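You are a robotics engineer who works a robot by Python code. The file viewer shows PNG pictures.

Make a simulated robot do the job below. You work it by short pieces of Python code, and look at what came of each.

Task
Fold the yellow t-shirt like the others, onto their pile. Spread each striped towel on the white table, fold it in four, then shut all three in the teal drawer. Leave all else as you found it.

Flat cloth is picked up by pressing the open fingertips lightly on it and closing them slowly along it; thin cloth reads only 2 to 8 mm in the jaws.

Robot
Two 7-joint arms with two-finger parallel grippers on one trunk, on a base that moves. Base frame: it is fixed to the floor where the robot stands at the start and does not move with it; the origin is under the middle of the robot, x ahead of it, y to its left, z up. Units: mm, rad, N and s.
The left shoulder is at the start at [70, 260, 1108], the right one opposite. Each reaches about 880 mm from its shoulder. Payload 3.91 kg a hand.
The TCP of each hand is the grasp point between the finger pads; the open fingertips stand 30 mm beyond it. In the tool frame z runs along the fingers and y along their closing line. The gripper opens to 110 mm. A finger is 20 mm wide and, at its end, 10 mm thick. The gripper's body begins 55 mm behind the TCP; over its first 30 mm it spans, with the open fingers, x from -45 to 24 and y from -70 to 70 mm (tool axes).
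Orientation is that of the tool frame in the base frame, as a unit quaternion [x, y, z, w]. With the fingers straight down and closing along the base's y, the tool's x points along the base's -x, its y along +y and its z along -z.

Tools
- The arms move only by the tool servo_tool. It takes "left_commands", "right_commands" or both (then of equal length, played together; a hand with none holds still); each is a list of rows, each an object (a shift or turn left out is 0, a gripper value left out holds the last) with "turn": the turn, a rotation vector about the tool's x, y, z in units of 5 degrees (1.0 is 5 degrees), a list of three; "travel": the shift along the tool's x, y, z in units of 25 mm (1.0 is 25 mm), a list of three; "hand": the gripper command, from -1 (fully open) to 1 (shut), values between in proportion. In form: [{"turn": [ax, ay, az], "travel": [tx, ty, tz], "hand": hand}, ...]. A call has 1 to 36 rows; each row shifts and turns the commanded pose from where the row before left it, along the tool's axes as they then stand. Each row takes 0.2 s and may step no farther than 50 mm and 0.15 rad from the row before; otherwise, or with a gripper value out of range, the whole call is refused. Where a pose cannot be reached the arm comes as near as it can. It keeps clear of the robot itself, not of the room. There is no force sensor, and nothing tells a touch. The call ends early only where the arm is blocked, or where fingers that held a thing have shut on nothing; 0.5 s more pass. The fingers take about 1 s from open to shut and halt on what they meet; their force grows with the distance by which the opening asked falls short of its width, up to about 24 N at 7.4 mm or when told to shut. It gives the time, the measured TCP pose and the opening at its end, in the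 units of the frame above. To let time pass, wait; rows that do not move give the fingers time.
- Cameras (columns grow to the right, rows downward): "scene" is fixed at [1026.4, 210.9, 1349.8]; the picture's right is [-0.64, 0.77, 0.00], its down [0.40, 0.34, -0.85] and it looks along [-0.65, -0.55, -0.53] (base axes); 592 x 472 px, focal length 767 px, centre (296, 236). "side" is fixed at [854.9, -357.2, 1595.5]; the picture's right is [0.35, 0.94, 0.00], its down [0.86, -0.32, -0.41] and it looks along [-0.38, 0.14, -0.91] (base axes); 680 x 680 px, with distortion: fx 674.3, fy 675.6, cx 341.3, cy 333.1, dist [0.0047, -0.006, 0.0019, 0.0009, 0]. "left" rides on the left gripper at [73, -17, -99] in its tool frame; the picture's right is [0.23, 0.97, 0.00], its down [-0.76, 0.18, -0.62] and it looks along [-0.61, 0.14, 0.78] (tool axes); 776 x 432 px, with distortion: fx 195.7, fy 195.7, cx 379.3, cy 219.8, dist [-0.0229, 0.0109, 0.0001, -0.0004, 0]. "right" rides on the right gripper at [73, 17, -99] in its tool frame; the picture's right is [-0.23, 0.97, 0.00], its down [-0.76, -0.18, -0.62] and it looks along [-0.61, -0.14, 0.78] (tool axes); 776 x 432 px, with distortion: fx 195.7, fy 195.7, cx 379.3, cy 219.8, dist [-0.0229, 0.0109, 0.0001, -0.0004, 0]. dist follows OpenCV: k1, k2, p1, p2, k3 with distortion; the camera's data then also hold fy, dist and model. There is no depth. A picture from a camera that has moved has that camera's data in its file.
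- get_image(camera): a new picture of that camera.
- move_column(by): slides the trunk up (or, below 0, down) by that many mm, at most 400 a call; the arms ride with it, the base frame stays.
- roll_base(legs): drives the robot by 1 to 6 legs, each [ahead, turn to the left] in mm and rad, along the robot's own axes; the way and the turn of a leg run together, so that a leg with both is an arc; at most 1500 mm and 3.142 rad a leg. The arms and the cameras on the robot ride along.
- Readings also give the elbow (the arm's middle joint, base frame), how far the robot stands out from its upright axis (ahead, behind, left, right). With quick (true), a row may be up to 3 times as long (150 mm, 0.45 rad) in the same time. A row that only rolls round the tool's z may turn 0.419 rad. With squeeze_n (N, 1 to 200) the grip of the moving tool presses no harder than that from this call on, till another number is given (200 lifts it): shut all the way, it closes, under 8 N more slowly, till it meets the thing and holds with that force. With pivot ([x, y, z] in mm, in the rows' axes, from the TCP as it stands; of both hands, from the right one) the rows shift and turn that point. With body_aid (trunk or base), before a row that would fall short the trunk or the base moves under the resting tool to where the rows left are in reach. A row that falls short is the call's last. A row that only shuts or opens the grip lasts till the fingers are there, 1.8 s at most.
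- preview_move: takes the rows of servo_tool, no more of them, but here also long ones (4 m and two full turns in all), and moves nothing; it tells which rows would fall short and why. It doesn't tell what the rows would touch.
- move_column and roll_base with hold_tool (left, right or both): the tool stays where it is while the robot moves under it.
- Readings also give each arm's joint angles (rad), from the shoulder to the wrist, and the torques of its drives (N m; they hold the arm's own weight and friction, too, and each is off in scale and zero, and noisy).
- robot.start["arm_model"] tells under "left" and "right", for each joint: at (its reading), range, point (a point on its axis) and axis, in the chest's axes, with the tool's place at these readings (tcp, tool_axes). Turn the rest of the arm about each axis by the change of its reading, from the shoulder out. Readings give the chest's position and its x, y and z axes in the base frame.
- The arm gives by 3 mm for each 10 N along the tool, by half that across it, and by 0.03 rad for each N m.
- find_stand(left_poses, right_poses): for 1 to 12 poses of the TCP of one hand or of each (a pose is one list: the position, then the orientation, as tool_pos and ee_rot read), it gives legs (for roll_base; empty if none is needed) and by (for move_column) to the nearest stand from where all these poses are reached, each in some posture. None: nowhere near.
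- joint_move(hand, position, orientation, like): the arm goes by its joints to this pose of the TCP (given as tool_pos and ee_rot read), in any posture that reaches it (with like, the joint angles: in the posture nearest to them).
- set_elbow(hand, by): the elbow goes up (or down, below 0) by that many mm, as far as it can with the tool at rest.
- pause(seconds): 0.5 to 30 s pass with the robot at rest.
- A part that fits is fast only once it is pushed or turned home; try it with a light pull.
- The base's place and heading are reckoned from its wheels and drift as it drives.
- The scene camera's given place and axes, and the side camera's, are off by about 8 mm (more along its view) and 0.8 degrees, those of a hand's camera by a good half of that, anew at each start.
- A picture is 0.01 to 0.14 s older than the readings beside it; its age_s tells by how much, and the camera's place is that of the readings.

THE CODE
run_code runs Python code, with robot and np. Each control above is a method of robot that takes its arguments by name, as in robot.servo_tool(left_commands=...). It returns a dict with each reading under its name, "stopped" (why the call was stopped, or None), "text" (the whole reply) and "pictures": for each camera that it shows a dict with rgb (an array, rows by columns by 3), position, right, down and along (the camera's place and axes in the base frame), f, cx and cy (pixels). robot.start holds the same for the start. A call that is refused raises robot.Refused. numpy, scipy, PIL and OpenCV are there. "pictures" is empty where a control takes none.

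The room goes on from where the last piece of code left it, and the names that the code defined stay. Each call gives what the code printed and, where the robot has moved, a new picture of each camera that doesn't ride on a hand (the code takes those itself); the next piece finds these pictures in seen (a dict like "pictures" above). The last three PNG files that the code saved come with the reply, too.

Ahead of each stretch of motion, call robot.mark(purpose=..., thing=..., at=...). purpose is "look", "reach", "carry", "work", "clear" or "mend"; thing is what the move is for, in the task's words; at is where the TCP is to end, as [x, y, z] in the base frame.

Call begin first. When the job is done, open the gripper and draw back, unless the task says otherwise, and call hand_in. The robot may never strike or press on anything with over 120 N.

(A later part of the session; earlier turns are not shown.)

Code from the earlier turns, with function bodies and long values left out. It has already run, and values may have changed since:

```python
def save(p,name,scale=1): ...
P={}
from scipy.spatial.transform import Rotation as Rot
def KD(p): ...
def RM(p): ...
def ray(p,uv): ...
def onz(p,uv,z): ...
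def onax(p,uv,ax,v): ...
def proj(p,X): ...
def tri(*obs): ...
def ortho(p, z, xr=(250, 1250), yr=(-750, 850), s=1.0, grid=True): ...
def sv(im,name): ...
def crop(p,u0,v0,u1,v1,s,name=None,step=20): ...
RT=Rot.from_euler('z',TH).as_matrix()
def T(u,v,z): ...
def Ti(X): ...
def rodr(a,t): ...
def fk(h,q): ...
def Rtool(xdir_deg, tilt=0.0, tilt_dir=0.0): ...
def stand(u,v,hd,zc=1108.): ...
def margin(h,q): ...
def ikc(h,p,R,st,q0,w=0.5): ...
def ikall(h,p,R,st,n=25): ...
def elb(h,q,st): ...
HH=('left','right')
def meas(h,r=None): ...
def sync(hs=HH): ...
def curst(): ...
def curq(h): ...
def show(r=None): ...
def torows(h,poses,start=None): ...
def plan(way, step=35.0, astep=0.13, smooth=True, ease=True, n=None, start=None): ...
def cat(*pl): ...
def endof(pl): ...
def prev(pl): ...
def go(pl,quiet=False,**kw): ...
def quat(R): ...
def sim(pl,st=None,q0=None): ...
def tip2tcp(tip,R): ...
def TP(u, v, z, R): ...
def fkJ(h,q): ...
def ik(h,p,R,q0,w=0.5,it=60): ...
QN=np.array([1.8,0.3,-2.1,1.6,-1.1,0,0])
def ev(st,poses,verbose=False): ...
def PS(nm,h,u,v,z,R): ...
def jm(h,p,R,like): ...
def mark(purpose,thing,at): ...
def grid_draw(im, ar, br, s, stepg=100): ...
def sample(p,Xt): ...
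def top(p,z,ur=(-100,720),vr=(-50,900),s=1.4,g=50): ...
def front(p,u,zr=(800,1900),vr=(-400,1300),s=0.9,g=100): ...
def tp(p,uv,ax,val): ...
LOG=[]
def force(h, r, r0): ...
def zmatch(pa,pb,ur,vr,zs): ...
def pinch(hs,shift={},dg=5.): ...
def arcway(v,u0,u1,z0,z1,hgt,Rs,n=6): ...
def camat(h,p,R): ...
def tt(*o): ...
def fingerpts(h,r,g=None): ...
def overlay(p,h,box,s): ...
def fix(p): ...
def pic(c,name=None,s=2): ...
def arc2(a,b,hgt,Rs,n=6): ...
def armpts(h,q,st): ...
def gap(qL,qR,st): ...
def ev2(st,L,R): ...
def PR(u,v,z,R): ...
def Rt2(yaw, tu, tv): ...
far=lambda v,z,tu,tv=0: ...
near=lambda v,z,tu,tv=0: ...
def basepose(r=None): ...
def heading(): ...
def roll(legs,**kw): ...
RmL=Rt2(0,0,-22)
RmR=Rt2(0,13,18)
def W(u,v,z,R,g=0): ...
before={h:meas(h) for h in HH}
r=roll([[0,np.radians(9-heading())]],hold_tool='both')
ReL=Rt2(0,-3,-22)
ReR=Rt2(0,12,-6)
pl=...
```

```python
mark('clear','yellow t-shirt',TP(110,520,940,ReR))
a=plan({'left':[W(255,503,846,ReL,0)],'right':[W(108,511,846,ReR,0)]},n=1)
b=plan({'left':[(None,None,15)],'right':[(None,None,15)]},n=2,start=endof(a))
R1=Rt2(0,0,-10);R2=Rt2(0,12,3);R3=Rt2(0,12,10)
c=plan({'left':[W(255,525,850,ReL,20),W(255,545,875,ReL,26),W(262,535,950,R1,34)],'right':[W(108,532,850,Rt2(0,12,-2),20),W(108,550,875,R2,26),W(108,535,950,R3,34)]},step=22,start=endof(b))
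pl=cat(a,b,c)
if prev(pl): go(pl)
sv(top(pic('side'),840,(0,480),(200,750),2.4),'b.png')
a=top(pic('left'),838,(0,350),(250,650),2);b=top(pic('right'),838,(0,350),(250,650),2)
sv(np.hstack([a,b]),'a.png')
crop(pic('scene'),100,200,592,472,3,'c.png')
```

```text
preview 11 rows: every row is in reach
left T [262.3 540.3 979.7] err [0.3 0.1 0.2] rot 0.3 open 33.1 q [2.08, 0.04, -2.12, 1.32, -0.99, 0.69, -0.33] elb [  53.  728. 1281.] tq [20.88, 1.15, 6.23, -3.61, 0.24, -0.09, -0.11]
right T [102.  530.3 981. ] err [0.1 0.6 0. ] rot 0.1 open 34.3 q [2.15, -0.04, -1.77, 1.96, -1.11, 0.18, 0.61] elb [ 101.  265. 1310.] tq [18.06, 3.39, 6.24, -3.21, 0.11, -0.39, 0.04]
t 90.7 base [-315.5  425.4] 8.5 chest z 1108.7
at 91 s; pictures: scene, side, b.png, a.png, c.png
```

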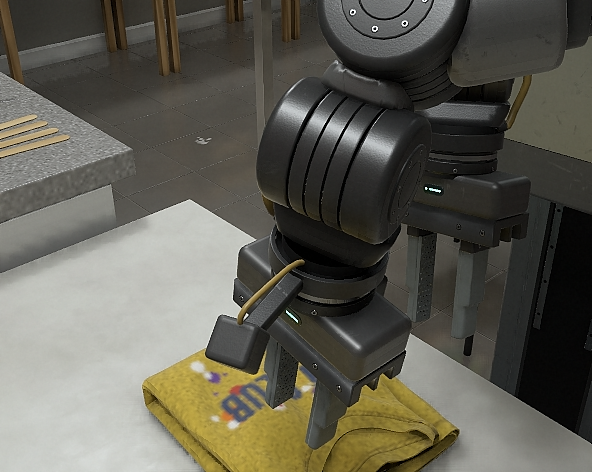

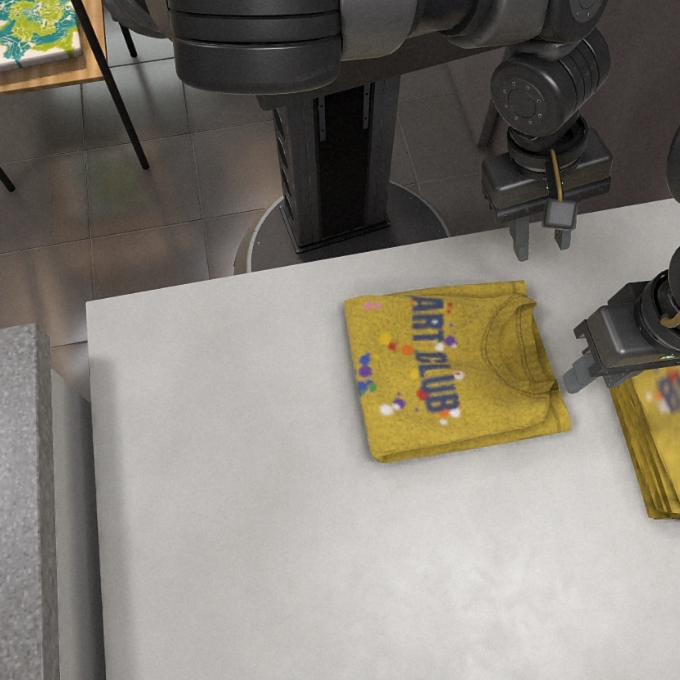

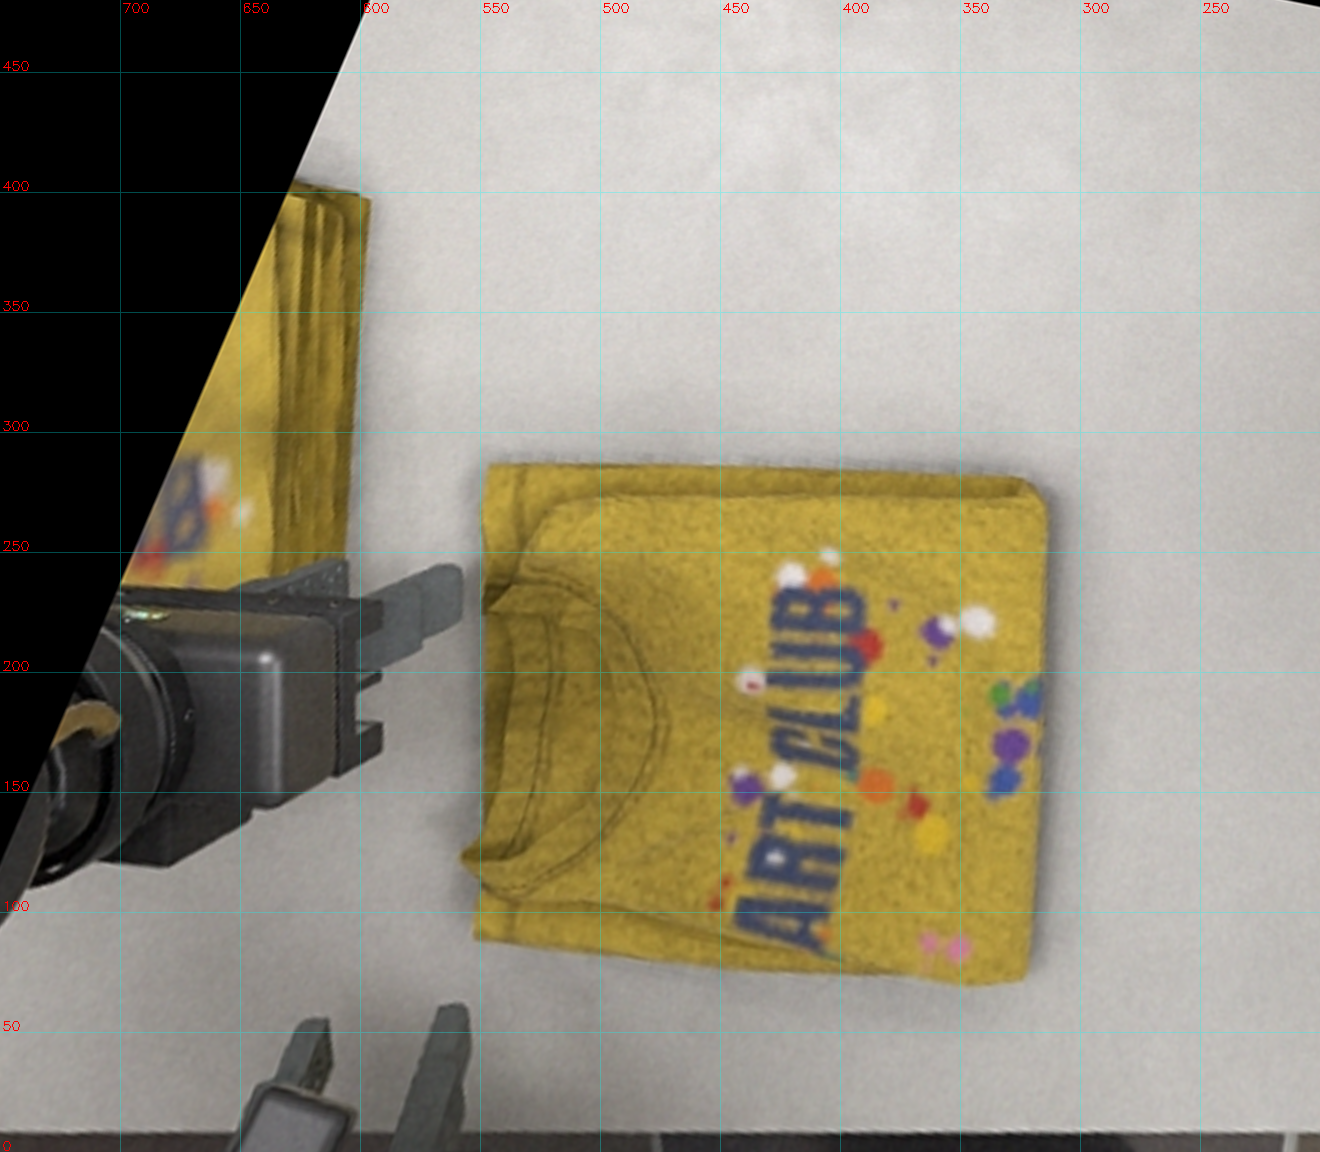

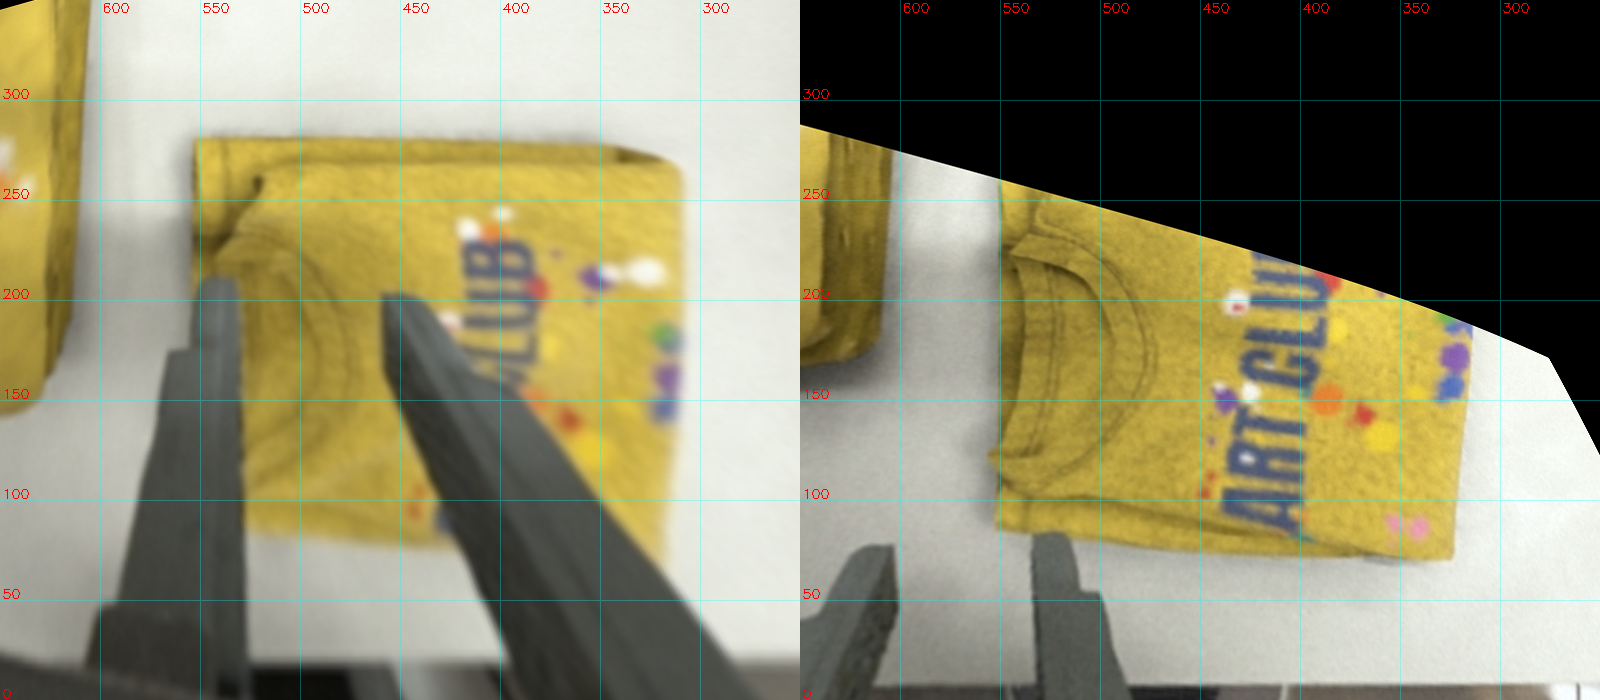

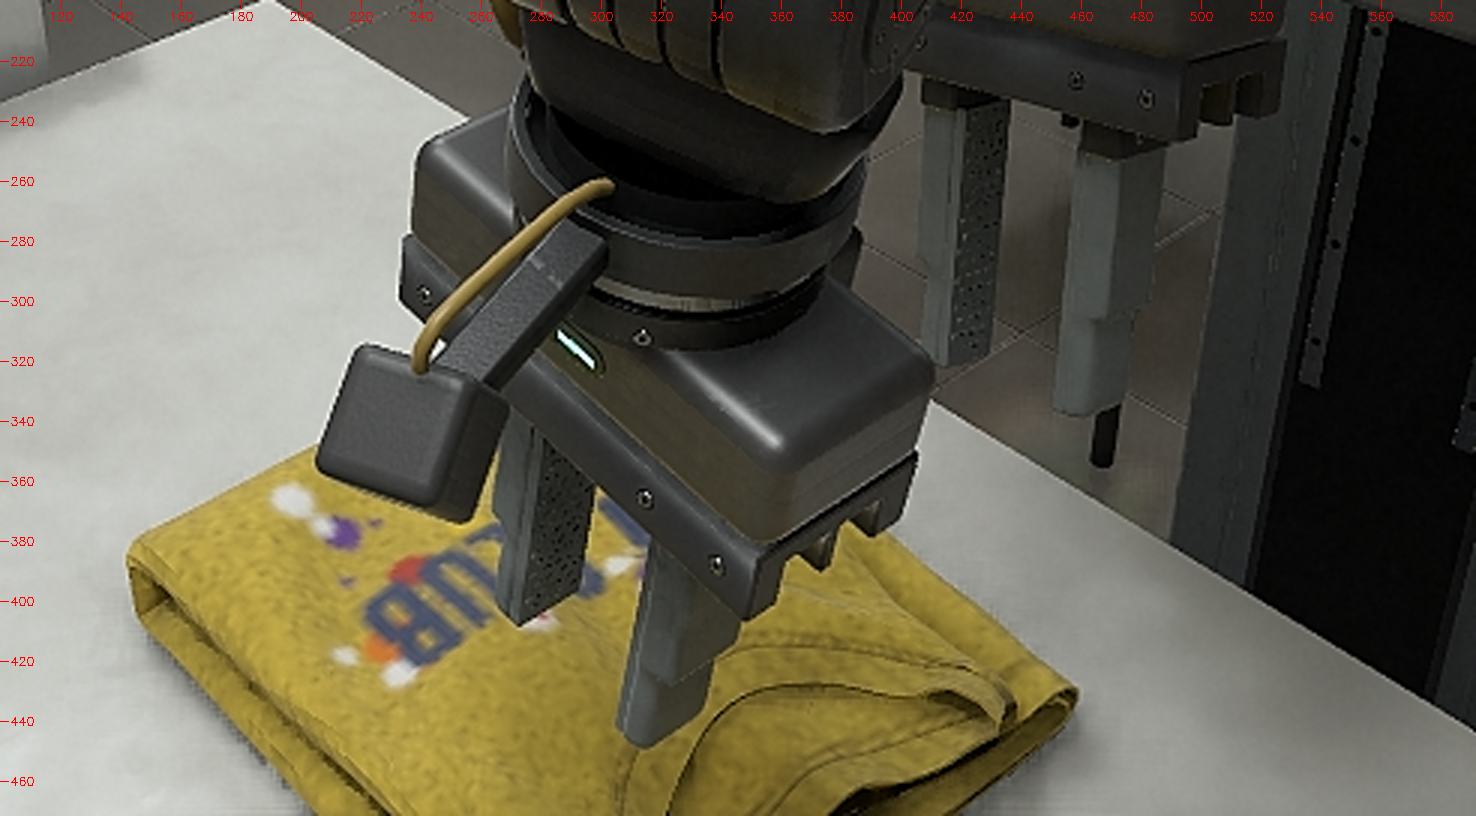

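```python
cands=[p for p in LOG if p['cam']=='left']
for i,p in enumerate(cands): print(i,Ti(p['r']['left_tool_pos']).round(),end=' | ')
pa=[p for p in cands if abs(Ti(p['r']['left_tool_pos'])[0]-223)<3][0]
a=top(pa,877,(120,470),(560,880),2.2,25);b=top(P['left'],877,(120,470),(560,880),2.2,25)
sv(np.hstack([a,b]),'a.png')
st=curst()
def Rt3(yaw,tl,rot=0): return Rot.from_euler('z',rot,degrees=True).as_matrix()@Rtool(yaw,tl,0)
for hd in (-8,0,8.5,15):
  st=stand(-315,425,hd)
  print('grip',hd,[ev2(st,PR(92,335,822,Rt2(y,t,3)),PR(255,330,822,Rt2(0,0,3))) for y,t in [(0,15),(0,25),(165,0),(165,10)]])
for hd in (0,8.5,15,22):
 for zc in (1108,1200):
  st=stand(-315,425,hd,zc);out=[]
  for (u,z,t) in [(405,1125,45),(330,1060,40),(200,900,35)]:
    L=PR(u,793,z,Rtool(90,t,0));Rr=PR(u,630,z,Rtool(-90,t,15))
    qL,_=ikc('left',L[0],L[1],st,QN)
    out.append((ev2(st,L,Rr),elb('left',qL,st).round().tolist()))
  print(hd,zc,out)
```

```text
0 [132. 527. 914.] | 1 [137. 520. 853.] | 2 [136. 504. 853.] | 3 [114. 505. 880.] | 4 [169. 521. 981.] | 5 [223. 521. 961.] | 6 [111. 513. 858.] | 7 [292. 472. 980.] | 8 [317. 540. 882.] | 9 [306. 543. 852.] | 10 [227. 544. 866.] | 11 [171. 521. 960.] | 12 [234.  83. 880.] | 13 [235. 102. 854.] | 14 [255. 512. 881.] | 15 [262. 540. 980.] | grip -8 [(0.13, 0.35, 53), (0.02, 0.35, 57), (-54, 0.35, -36), (-82, 0.35, -31)]
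grip 0 [(0.02, 0.4, 53), (-12, 0.4, 72), (-27, 0.4, 0), (-55, 0.4, 11)]
grip 8.5 [(-25, 0.4, 53), (-40, 0.4, 71), (-17, 0.4, 28), (-35, 0.4, 39)]
grip 15 [(-52, 0.39, 57), (-62, 0.39, 73), (-50, 0.39, 49), (-51, 0.39, 68)]
0 1108 [((0.39, -71, 137), [-3.0, 911.0, 1295.0]), ((0.39, -42, 109), [-37.0, 947.0, 1287.0]), ((0.19, -18, 92), [-59.0, 1002.0, 1205.0])]
0 1200 [((0.43, -34, 115), [11.0, 937.0, 1323.0]), ((0.39, -30, 100), [-15.0, 968.0, 1305.0]), ((0.27, -16, 89), [-47.0, 1008.0, 1225.0])]
8.5 1108 [((0.39, -4, 84), [-12.0, 890.0, 1284.0]), ((0.4, 0.11, 76), [-47.0, 935.0, 1279.0]), ((0.33, 0.05, 72), [-75.0, 995.0, 1203.0])]
8.5 1200 [((0.49, 0.1, 79), [-3.0, 916.0, 1324.0]), ((0.44, 0.14, 76), [-30.0, 954.0, 1305.0]), ((0.4, 0.04, 72), [-62.0, 1000.0, 1227.0])]
15 1108 [((0.43, 0.2, 79), [-22.0, 864.0, 1280.0]), ((0.4, 0.24, 76), [-57.0, 920.0, 1271.0]), ((0.41, 0.14, 72), [-90.0, 988.0, 1197.0])]
15 1200 [((0.53, 0.27, 79), [-15.0, 894.0, 1321.0]), ((0.48, 0.26, 76), [-43.0, 938.0, 1304.0]), ((0.5, 0.12, 71), [-79.0, 991.0, 1224.0])]
22 1108 [((0.46, 0.37, 77), [-32.0, 824.0, 1273.0]), ((0.41, 0.37, 76), [-69.0, 898.0, 1263.0]), ((0.44, 0.23, 72), [-109.0, 975.0, 1193.0])]
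22 1200 [((0.56, 0.39, 79), [-28.0, 862.0, 1316.0]), ((0.51, 0.37, 76), [-58.0, 917.0, 1300.0]), ((0.59, 0.2, 71), [-99.0, 979.0, 1220.0])]
at 91 s; pictures: a.png
```

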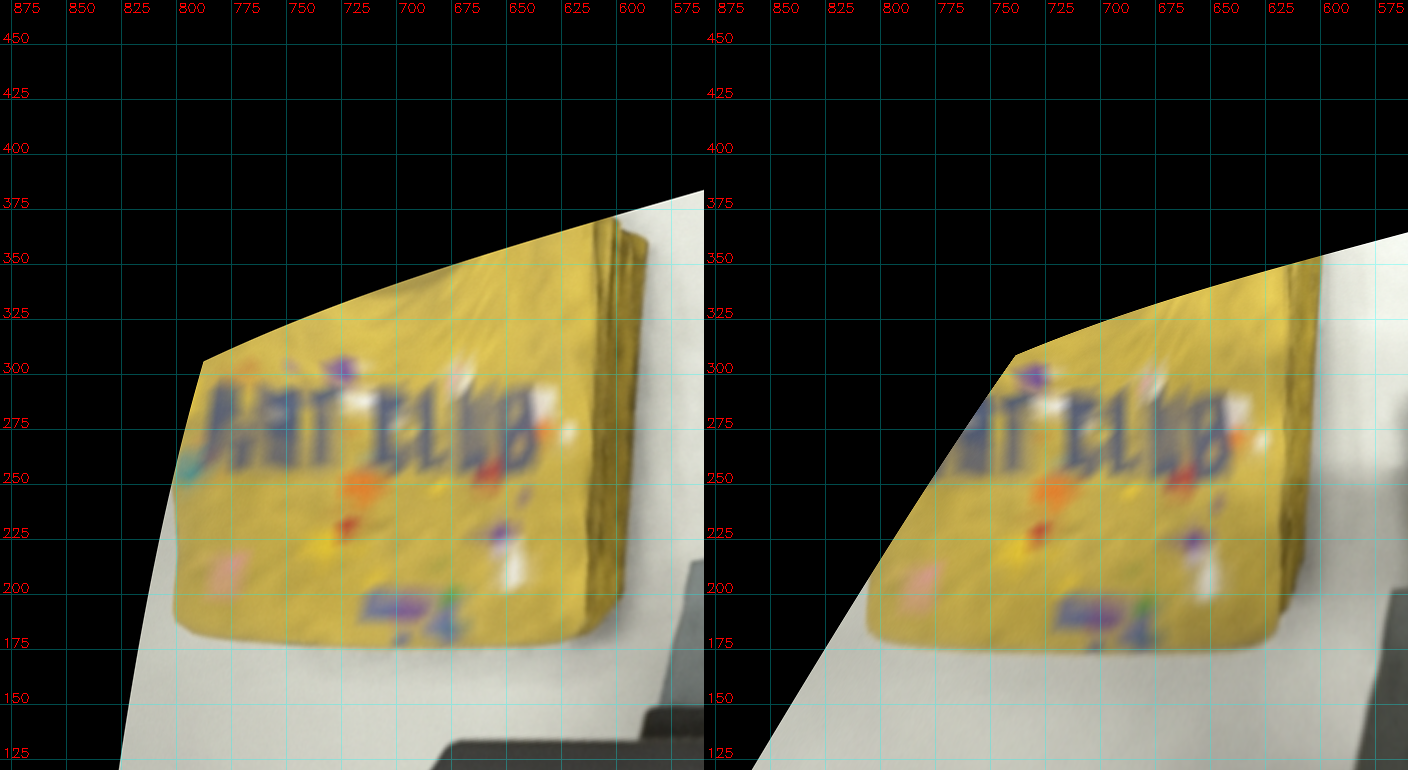

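```python
def Rl(yaw,lean,tilt):
    # final-orientation frame: lean toward +v first, then tilt toward +u
    return Rt2(yaw,tilt,lean)
Rz=lambda a:Rot.from_euler('z',a,degrees=True).as_matrix()
for lean in (20,30):
  for hd in (-8,0,8.5,18):
    st=stand(-315,425,hd)
    o=[]
    for y in (75,90):
        L=PR(97,337,822,Rz(90)@Rl(y,lean,3));Rr=PR(250,332,822,Rz(90)@Rl(-90,lean,3))
        qL,e=ikc('left',L[0],L[1],st,QN+[0,0,0,0,0,0,2.5]);qR,e2=ikc('right',Rr[0],Rr[1],st,QN)
        o.append((round(e),qL.round(2).tolist(),round(e2),margin('right',qR).min().round(2),round(gap(qL,qR,st))))
    print('grip',lean,hd,o)
  for hd in (8.5,18,25):
   for zc in (1108,1200):
    st=stand(-315,425,hd,zc);out=[]
    for (u,z,t) in [(405,1125,45),(330,1060,35),(200,900,20),(200,900,35)]:
        L=PR(u,787,z,Rl(90,lean,t));Rr=PR(u,635,z,Rl(-90,lean,t))
        qL,_=ikc('left',L[0],L[1],st,QN)
        out.append((ev2(st,L,Rr),elb('left',qL,st).round().tolist()))
    print(lean,hd,zc,out)
```

```text
grip 20 -8 [(0, [1.67, -0.09, -1.73, 1.44, -1.44, 0.47, 2.98], 3, np.float64(0.02), -71), (40, [1.7, -0.19, -1.87, 1.18, -1.45, 0.64, 2.98], 3, np.float64(0.02), -85)]
grip 20 0 [(0, [1.78, -0.31, -1.92, 1.27, -1.28, 0.66, 2.89], 0, np.float64(0.25), -24), (13, [1.71, -0.34, -1.85, 1.12, -1.45, 0.62, 2.98], 0, np.float64(0.25), -39)]
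grip 20 8.5 [(31, [1.69, -0.38, -1.74, 1.19, -1.45, 0.5, 2.74], 0, np.float64(0.33), 25), (31, [1.69, -0.38, -1.75, 1.17, -1.45, 0.51, 2.98], 0, np.float64(0.33), 23)]
grip 20 18 [(83, [1.63, -0.38, -1.63, 1.29, -1.45, 0.38, 2.72], 0, np.float64(0.33), 73), (83, [1.63, -0.38, -1.63, 1.29, -1.45, 0.38, 2.98], 0, np.float64(0.33), 73)]
20 8.5 1108 [((0.34, 0.19, 20), [4.0, 800.0, 1331.0]), ((0.3, 0.26, 19), [-14.0, 822.0, 1341.0]), ((0.27, 0.28, 19), [5.0, 854.0, 1293.0]), ((0.24, 0.2, 11), [7.0, 859.0, 1287.0])]
20 8.5 1200 [((0.37, 0.26, 24), [26.0, 823.0, 1376.0]), ((0.31, 0.29, 22), [17.0, 838.0, 1379.0]), ((0.27, 0.28, 21), [40.0, 859.0, 1308.0]), ((0.23, 0.21, 10), [44.0, 859.0, 1294.0])]
20 18 1108 [((0.37, 0.39, 17), [-12.0, 765.0, 1305.0]), ((0.35, 0.4, 16), [-35.0, 796.0, 1326.0]), ((0.32, 0.4, 18), [-26.0, 837.0, 1287.0]), ((0.32, 0.32, 12), [-30.0, 853.0, 1280.0])]
20 18 1200 [((0.38, 0.38, 25), [5.0, 799.0, 1347.0]), ((0.37, 0.39, 22), [-9.0, 816.0, 1365.0]), ((0.32, 0.4, 20), [4.0, 846.0, 1302.0]), ((0.31, 0.31, 8), [1.0, 861.0, 1288.0])]
20 25 1108 [((0.16, 0.39, 12), [-19.0, 720.0, 1268.0]), ((0.32, 0.4, 13), [-48.0, 774.0, 1306.0]), ((0.35, 0.4, 16), [-49.0, 822.0, 1278.0]), ((0.36, 0.39, 11), [-57.0, 847.0, 1271.0])]
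20 25 1200 [((0.27, 0.39, 25), [-10.0, 769.0, 1321.0]), ((0.36, 0.4, 22), [-28.0, 799.0, 1344.0]), ((0.34, 0.4, 17), [-23.0, 833.0, 1294.0]), ((0.35, 0.36, 6), [-30.0, 858.0, 1279.0])]
grip 30 -8 [(0, [1.74, -0.13, -1.94, 1.32, -1.27, 0.78, 2.9], 43, np.float64(0.02), -93), (13, [1.69, -0.17, -1.89, 1.16, -1.45, 0.77, 2.98], 43, np.float64(0.02), -84)]
grip 30 0 [(0, [1.8, -0.38, -2.11, 1.1, -1.2, 0.98, 2.78], 22, np.float64(0.02), -43), (0, [1.76, -0.38, -2.04, 1.05, -1.33, 0.93, 2.96], 22, np.float64(0.02), -48)]
grip 30 8.5 [(48, [1.83, -0.38, -2.05, 1.25, -1.07, 0.92, 2.88], 0, np.float64(0.14), 25), (62, [1.82, -0.38, -2.03, 1.24, -1.13, 0.92, 2.98], 0, np.float64(0.14), 23)]
grip 30 18 [(98, [1.63, -0.38, -1.67, 1.22, -1.45, 0.54, 2.67], 0, np.float64(0.25), 84), (98, [1.63, -0.38, -1.67, 1.22, -1.45, 0.54, 2.93], 0, np.float64(0.25), 84)]
30 8.5 1108 [((0.24, 0.35, 10), [19.0, 751.0, 1329.0]), ((0.22, 0.41, 7), [2.0, 771.0, 1345.0]), ((0.19, 0.4, 8), [28.0, 793.0, 1300.0]), ((0.15, 0.36, 0), [32.0, 784.0, 1297.0])]
30 8.5 1200 [((0.26, 0.4, 15), [42.0, 769.0, 1378.0]), ((0.22, 0.43, 11), [35.0, 783.0, 1384.0]), ((0.19, 0.42, 9), [64.0, 795.0, 1312.0]), ((0.12, 0.38, -2), [71.0, 780.0, 1302.0])]
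30 18 1108 [((0.25, 0.43, 7), [3.0, 716.0, 1291.0]), ((0.26, 0.4, 5), [-20.0, 747.0, 1323.0]), ((0.25, 0.4, 7), [-7.0, 780.0, 1290.0]), ((0.23, 0.4, 0), [-7.0, 783.0, 1288.0])]
30 18 1200 [((0.3, 0.51, 15), [18.0, 743.0, 1346.0]), ((0.27, 0.43, 11), [6.0, 764.0, 1364.0]), ((0.23, 0.46, 9), [24.0, 787.0, 1304.0]), ((0.2, 0.39, 0), [27.0, 787.0, 1295.0])]
30 25 1108 [((-5, 0.39, -1), [-14.0, 675.0, 1259.0]), ((0.19, 0.4, 3), [-34.0, 728.0, 1297.0]), ((0.26, 0.4, 6), [-31.0, 770.0, 1277.0]), ((0.27, 0.39, -2), [-34.0, 782.0, 1277.0])]
30 25 1200 [((0.13, 0.46, 20), [3.0, 718.0, 1300.0]), ((0.22, 0.4, 12), [-13.0, 749.0, 1339.0]), ((0.24, 0.44, 9), [-4.0, 780.0, 1291.0]), ((0.23, 0.4, -4), [-5.0, 791.0, 1285.0])]
at 91 s; pictures: none, as the robot has not moved
```

```python
mark('reach','yellow t-shirt',TP(178,432,829,Rtool(90)))
Rw=Rl(-90,12,3)
a=plan({'left':[W(225,490,935,Rtool(40),80),W(182,438,875,Rtool(85),100),W(178,432,850,Rtool(90),100)],
        'right':[W(80,400,955,Rl(-35,10,10),36),W(55,280,950,Rl(-75,12,6),48),W(52,265,945,Rw,52)]},step=38,astep=0.145)
b=plan({'left':[W(178,432,829,Rtool(90),100)],'right':[(None,None,None)]},step=10,start=endof(a))
pl=cat(a,b);sim(pl)
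if prev(pl): go(pl)
mark('work','yellow t-shirt',TP(215,428,829,Rtool(2)))
pl=plan({'left':[W(198,424,829,Rtool(46),100),W(218,430,829,Rtool(2),100)]},astep=0.11)
if prev(pl): go(pl)
sv(top(pic('side'),838,(0,480),(200,750),2.4),'b.png')
crop(pic('scene'),0,200,592,472,2.6,'c.png')
sv(np.vstack([pic('left')['rgb'],pic('right')['rgb']]),'a.png')
```

```text
left maxerr 0.0 margins [0.86 0.2  0.47 1.04 0.35 1.34 1.46] qend [ 1.89 -0.21 -2.01  1.47 -1.1   0.36  1.54] elbow range [  52.  636. 1210.] [  79.  724. 1286.]
right maxerr 27.0 margins [0.27 0.39 0.02 0.02 0.4  1.73 1.13] qend [ 2.63  0.51 -2.55  2.49 -0.52  0.27  1.87] elbow range [ -20.   34. 1320.] [ 101.  253. 1438.]
preview 18 rows: right hand would fall short: row 9, 10, 11 (row 9: joint 3, 4 at its end (1 is at the shoulder); short by 11.0 mm and 0.07 rad; the last pose is in reach with the trunk moved by -100.0 mm; with body_aid the robot looks for a place from which the rows are in reach)
preview 16 rows: left hand would fall short: row 5, 6, 7, 8, 9 (row 5: the arm would meet the other arm; short by 7.0 mm and 0.035 rad; the last pose is in reach with the trunk moved by -50.0 mm; with body_aid the robot looks for a place from which the rows are in reach)
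at 91 s; pictures: scene, side, b.png, c.png, a.png
```

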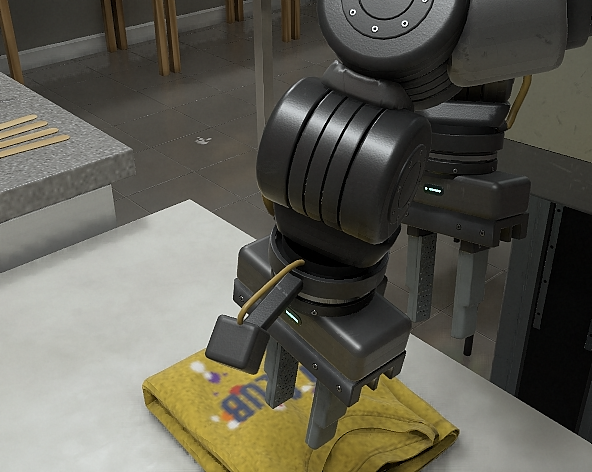

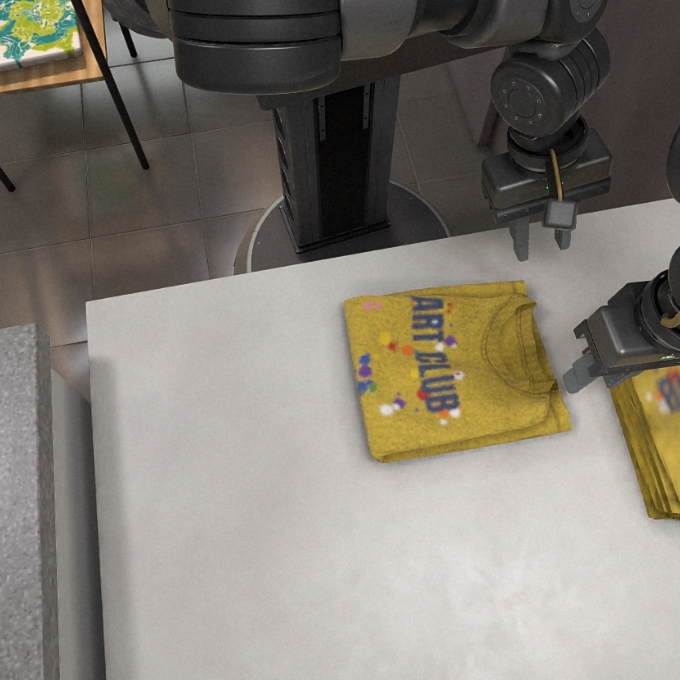

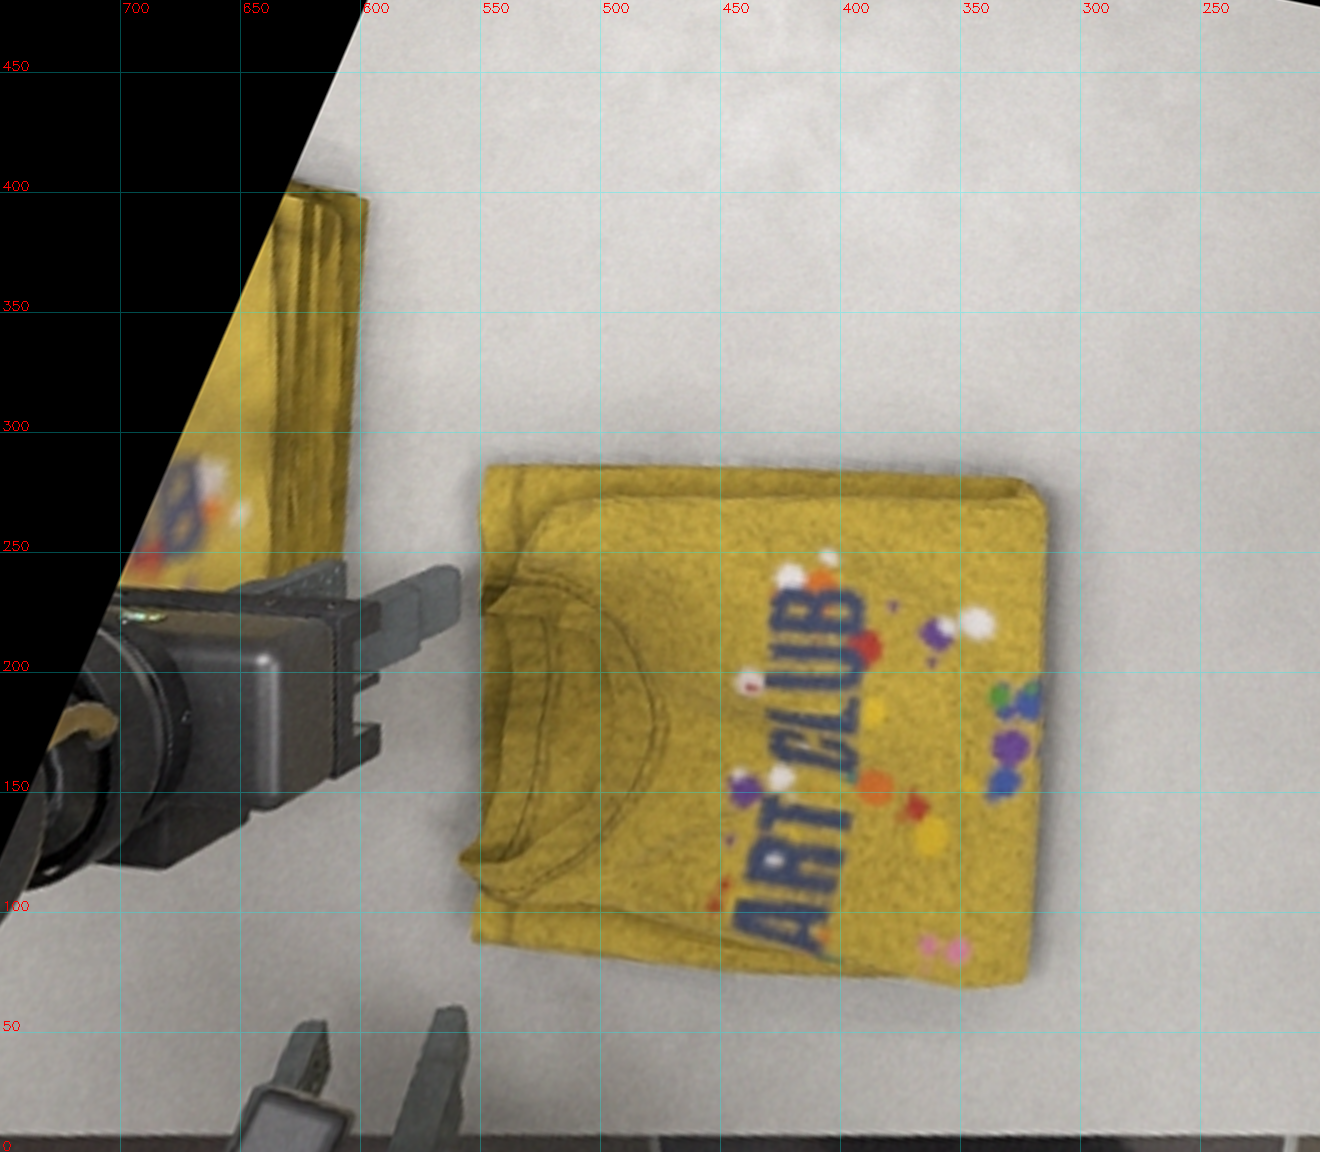

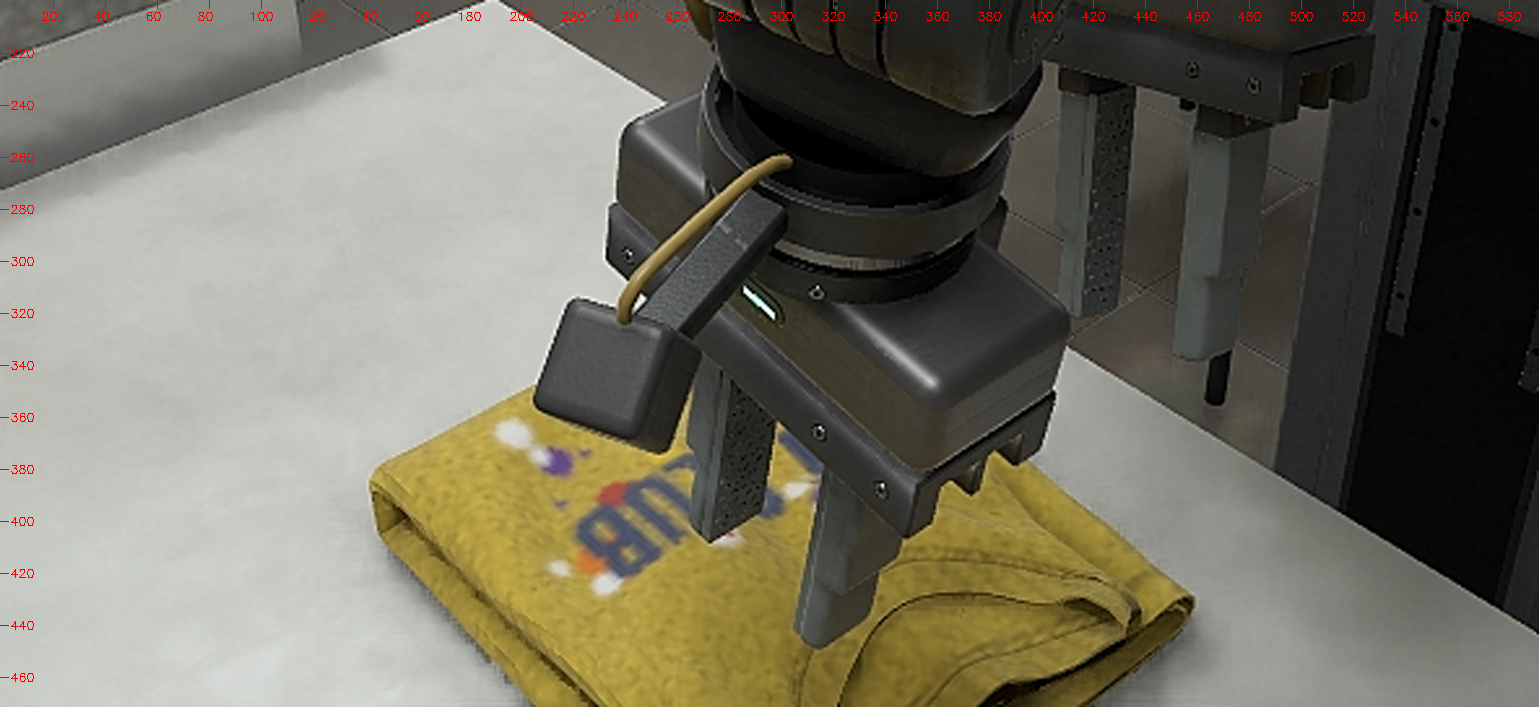

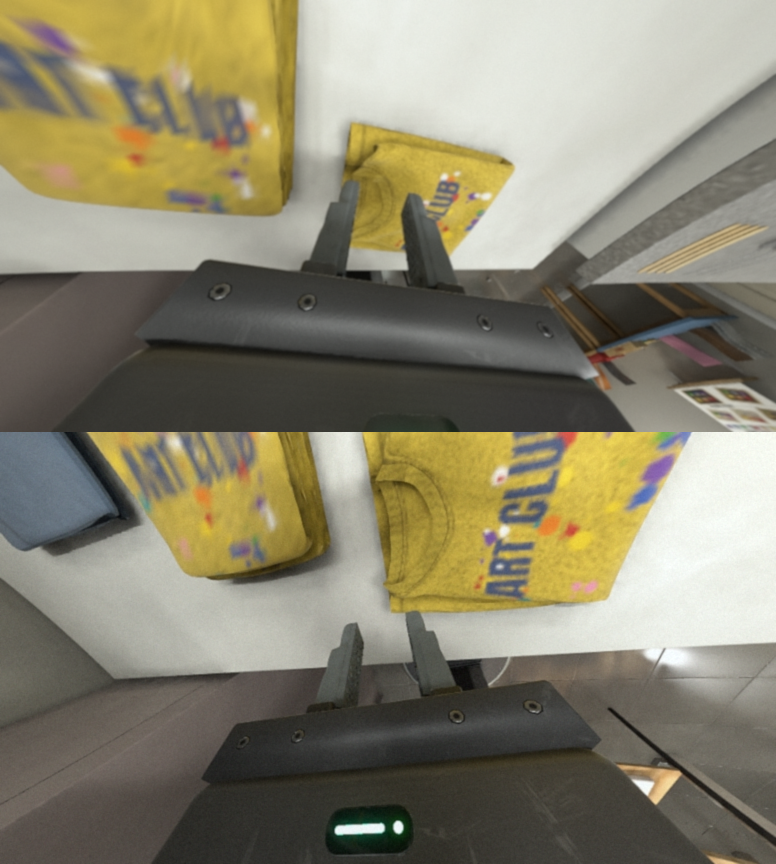

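```python
def run(pl,**kw):
    assert prev(pl),'preview failed'
    assert go(pl,**kw),'move stopped'
mark('reach','yellow t-shirt',TP(178,432,829,Rtool(90)))
a=plan({'left':[W(235,505,940,Rtool(35),80),W(182,438,875,Rtool(85),100),W(178,432,850,Rtool(90),100)],
        'right':[W(110,390,955,Rl(-35,10,8),36),W(125,245,945,Rl(-78,12,4),48),W(128,235,940,Rw,52)]},step=38,astep=0.145)
b=plan({'left':[W(178,432,829,Rtool(90),100)],'right':[(None,None,None)]},step=10,start=endof(a))
pl=cat(a,b);sim(pl)
run(pl)
mark('work','yellow t-shirt',TP(245,440,829,Rtool(2)))
run(plan({'left':[W(210,426,829,Rtool(46),100),W(245,445,829,Rtool(2),100)]},astep=0.11))
sv(top(pic('side'),838,(0,480),(200,750),2.4),'b.png')
crop(pic('scene'),0,200,592,472,2.6,'c.png')
sv(np.vstack([pic('left')['rgb'],pic('right')['rgb']]),'a.png')
```

```text
left maxerr 0.0 margins [0.85 0.2  0.45 1.04 0.35 1.34 1.45] qend [ 1.89 -0.21 -2.01  1.47 -1.1   0.36  1.54] elbow range [  51.  636. 1210.] [  79.  724. 1288.]
right maxerr 0.0 margins [0.68 0.4  0.49 0.13 0.4  1.71 1.33] qend [ 2.29  0.83 -2.07  2.35 -1.06  0.3   1.67] elbow range [  45.  -53. 1278.] [ 106.  248. 1322.]
preview 17 rows: every row is in reach
left T [177.7 431.8 860.5] err [-0.3 -0.2  1.5] rot 0.4 open 100.3 q [1.83, -0.19, -1.92, 1.44, -1.21, 0.3, 1.49] elb [  84.  642. 1193.] tq [17.24, 0.7, 6.52, -1.75, 0.06, -0.1, -0.13]
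right T [126.3 228.7 971.3] err [-0.2 -0.  -0.1] rot 0.3 open 50.4 q [2.18, 0.86, -1.9, 2.36, -1.18, 0.3, 1.68] elb [  55.  -58. 1255.] tq [15.14, -4.76, 6.0, -2.43, 0.42, -0.21, 0.07]
t 94.6 base [-315.5  425.4] 8.5 chest z 1109.2
preview 15 rows: every row is in reach
left T [244.7 444.2 860.6] err [-0.3 -0.8  1.6] rot 0.4 open 100.5 q [1.89, -0.27, -2.17, 1.16, -1.03, 0.55, -0.18] elb [  76.  613. 1202.] tq [19.69, 1.33, 4.29, -3.97, -0.09, -0.2, -0.12]
right T [126.2 228.5 971.4] err [-0.2 -0.3  0. ] rot 0.3 open 50.4 q [2.18, 0.86, -1.9, 2.36, -1.18, 0.3, 1.68] elb [  54.  -58. 1254.] tq [15.85, -5.32, 6.41, -2.92, 0.37, -0.18, 0.1]
t 98.1 base [-315.5  425.4] 8.5 chest z 1108.0
at 98 s; pictures: scene, side, b.png, c.png, a.png
```

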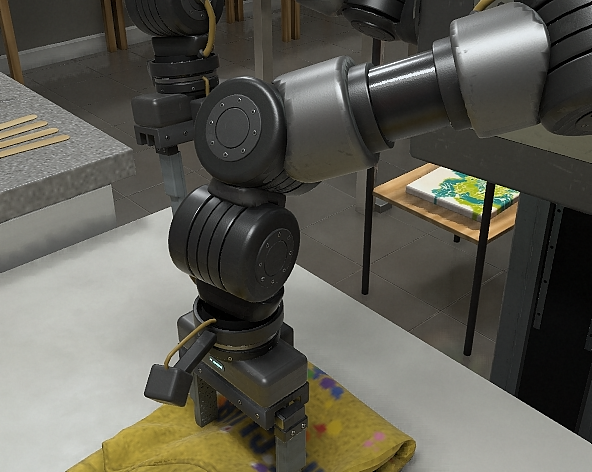

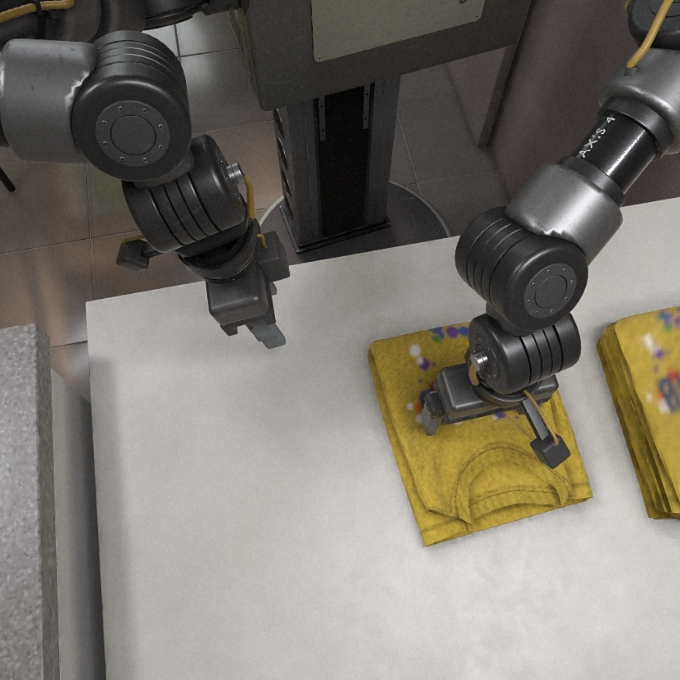

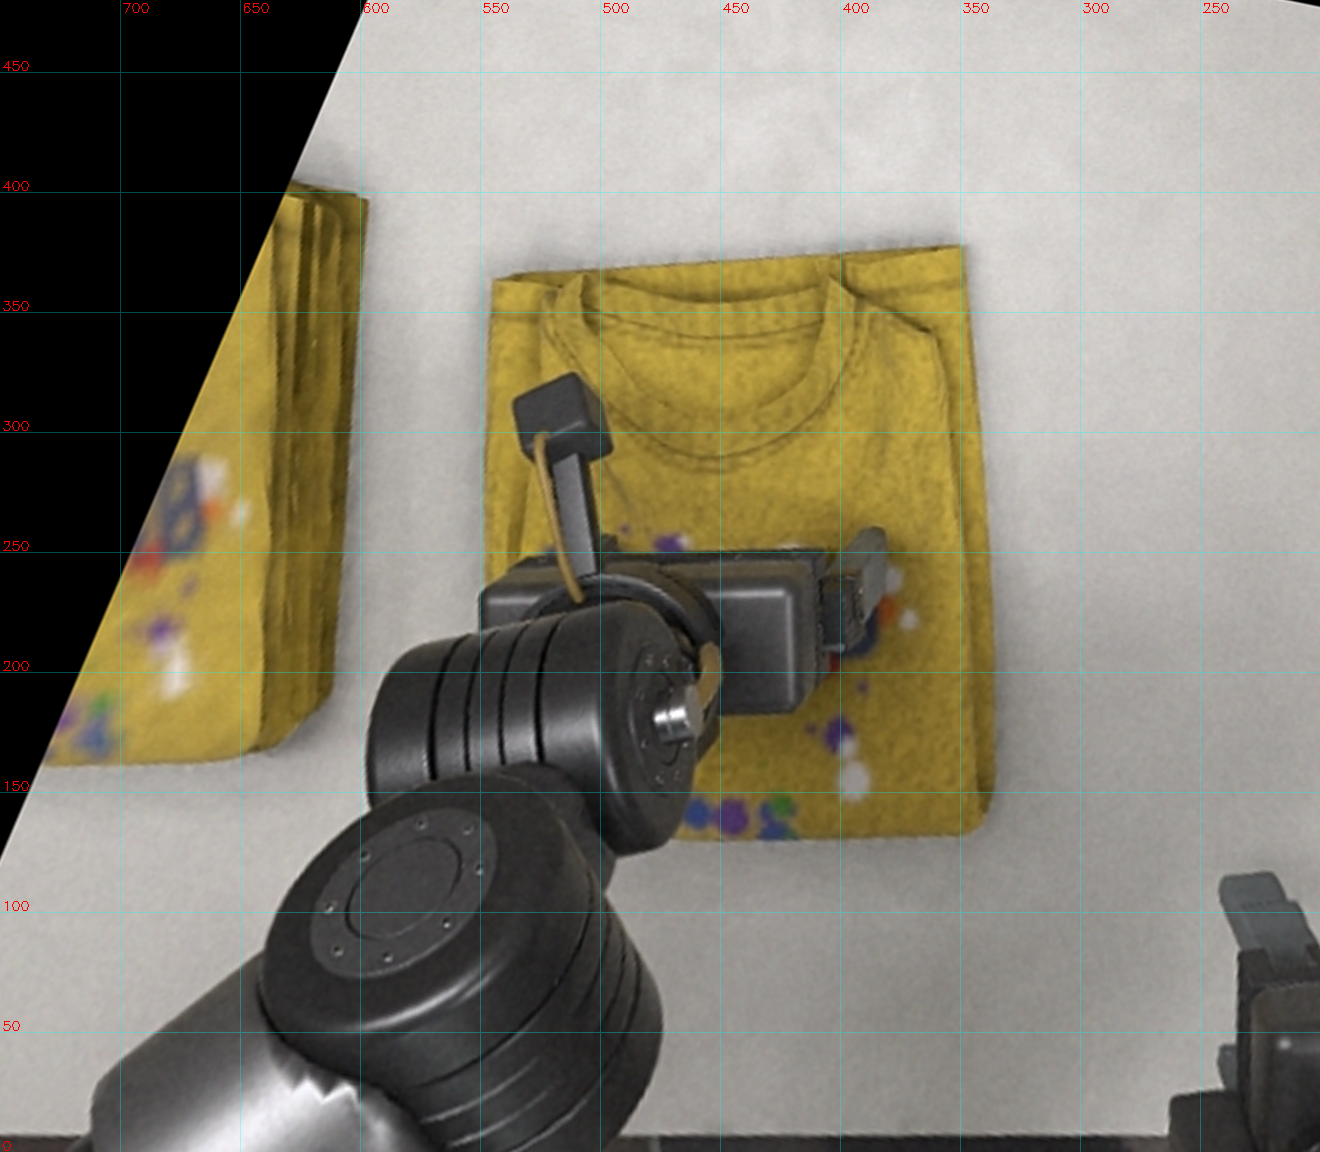

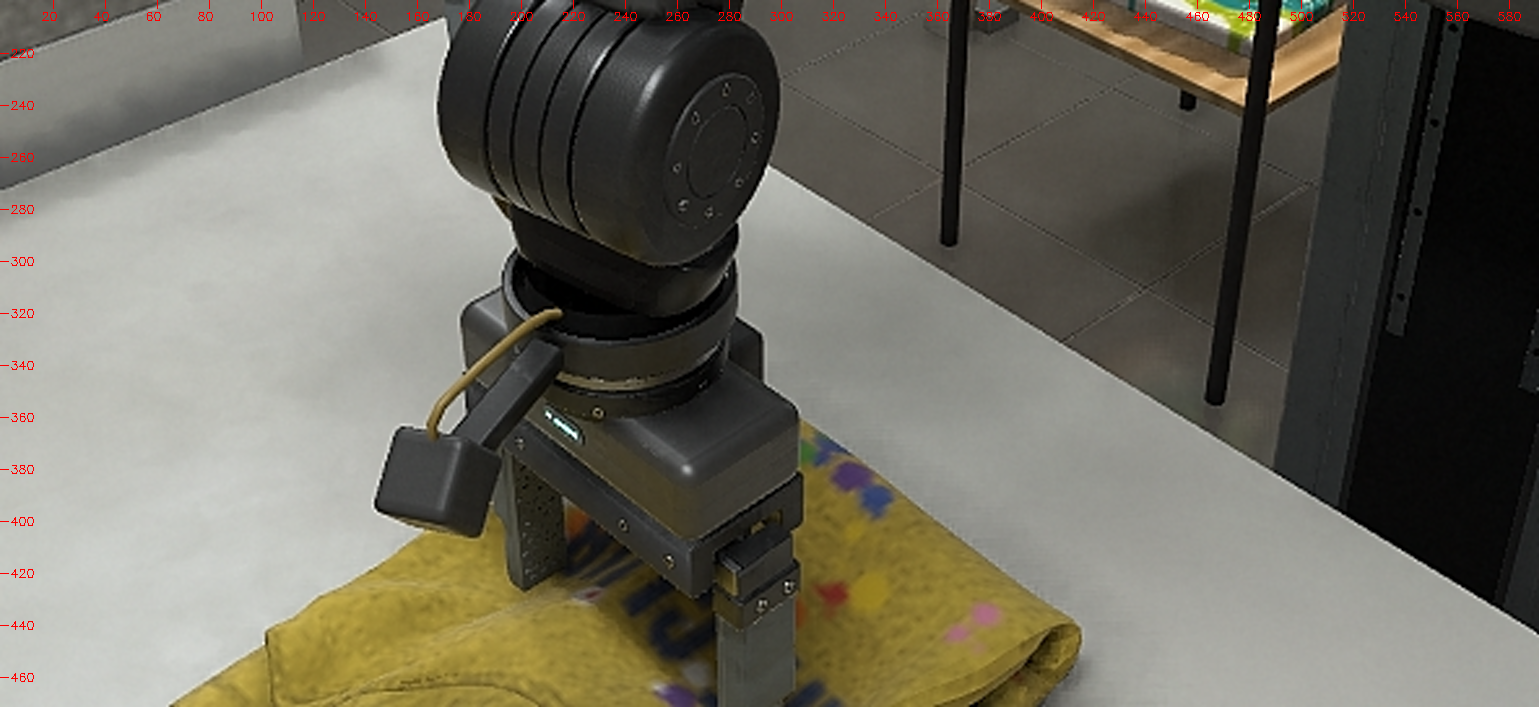

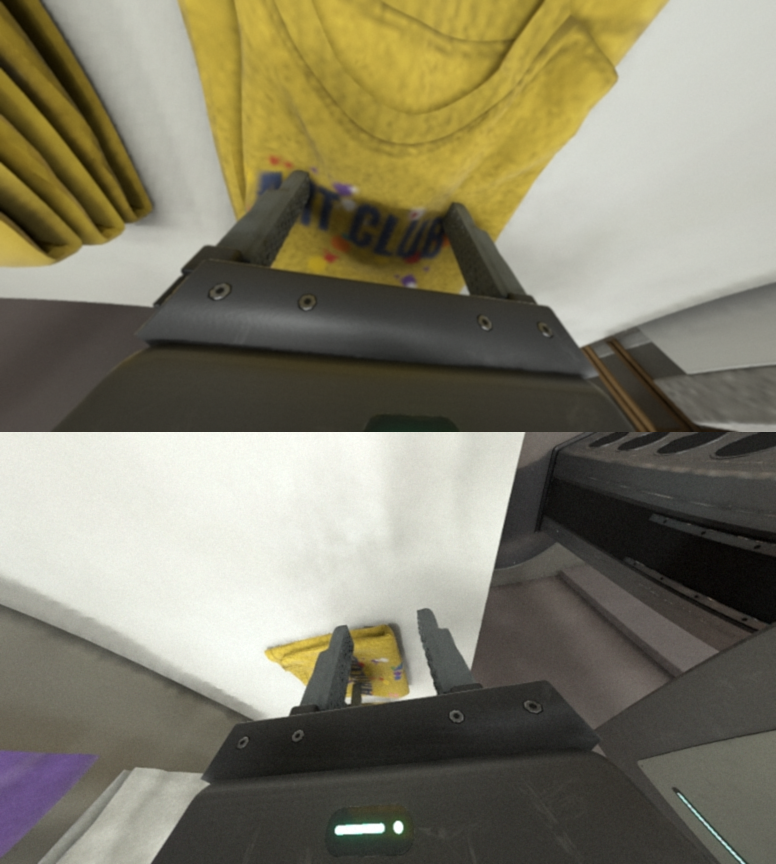

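```python
st=curst()
for ll,lr in [(12,8),(16,12),(20,15)]: print(ll,lr,ev2(st,PR(145,527,825,Rl(90,ll,7)),PR(145,362,825,Rl(-90,lr,7))))
RgL=Rl(90,16,7);RgR=Rl(-90,11,7)
mark('reach','yellow t-shirt',TP(145,527,825,RgL))
pl=plan({'left':[W(245,446,862,Rtool(4),100),W(200,495,885,Rl(45,6,4),70),W(146,527,868,RgL,42)],
         'right':[W(130,240,935,Rw,50),W(138,300,900,RgR,46),W(146,362,868,RgR,42)]},step=35,astep=0.145)
sim(pl);run(pl)
a=top(pic('left'),832,(50,250),(420,620),3.8,25);b=top(pic('right'),832,(50,250),(280,480),3.8,25)
sv(np.hstack([a,b]),'a.png')
```

```text
12 8 (0.26, 0.31, 21)
16 12 (0.2, 0.29, 21)
20 15 (0.14, 0.28, 15)
left maxerr 0.0 margins [0.85 0.13 0.44 0.71 0.32 1.46 1.25] qend [ 2.11 -0.19 -2.11  1.8  -1.15  0.33  1.75] elbow range [  49.  614. 1210.] [  74.  658. 1285.]
right maxerr 0.0 margins [0.7  0.82 0.51 0.16 0.4  1.71 1.1 ] qend [ 2.04  0.42 -2.03  2.23 -0.97  0.    1.9 ] elbow range [  48.  -51. 1256.] [ 131.   93. 1276.]
preview 13 rows: every row is in reach
left T [142.5 519.  899.3] err [-0.   0.3 -0.1] rot 0.2 open 41.4 q [2.07, -0.17, -2.06, 1.79, -1.22, 0.3, 1.73] elb [  57.  647. 1272.] tq [17.3, 3.24, 5.74, -2.4, -0.58, -0.13, -0.12]
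right T [142.7 356.2 898.9] err [ 0.3 -0.1 -0.2] rot 0.3 open 41.4 q [1.96, 0.45, -1.91, 2.23, -1.08, -0.0, 1.89] elb [ 139.   83. 1231.] tq [19.38, -0.72, 6.22, -1.31, 0.31, -0.33, 0.13]
t 101.5 base [-315.5  425.4] 8.5 chest z 1108.3
at 102 s; pictures: scene, side, a.png
```

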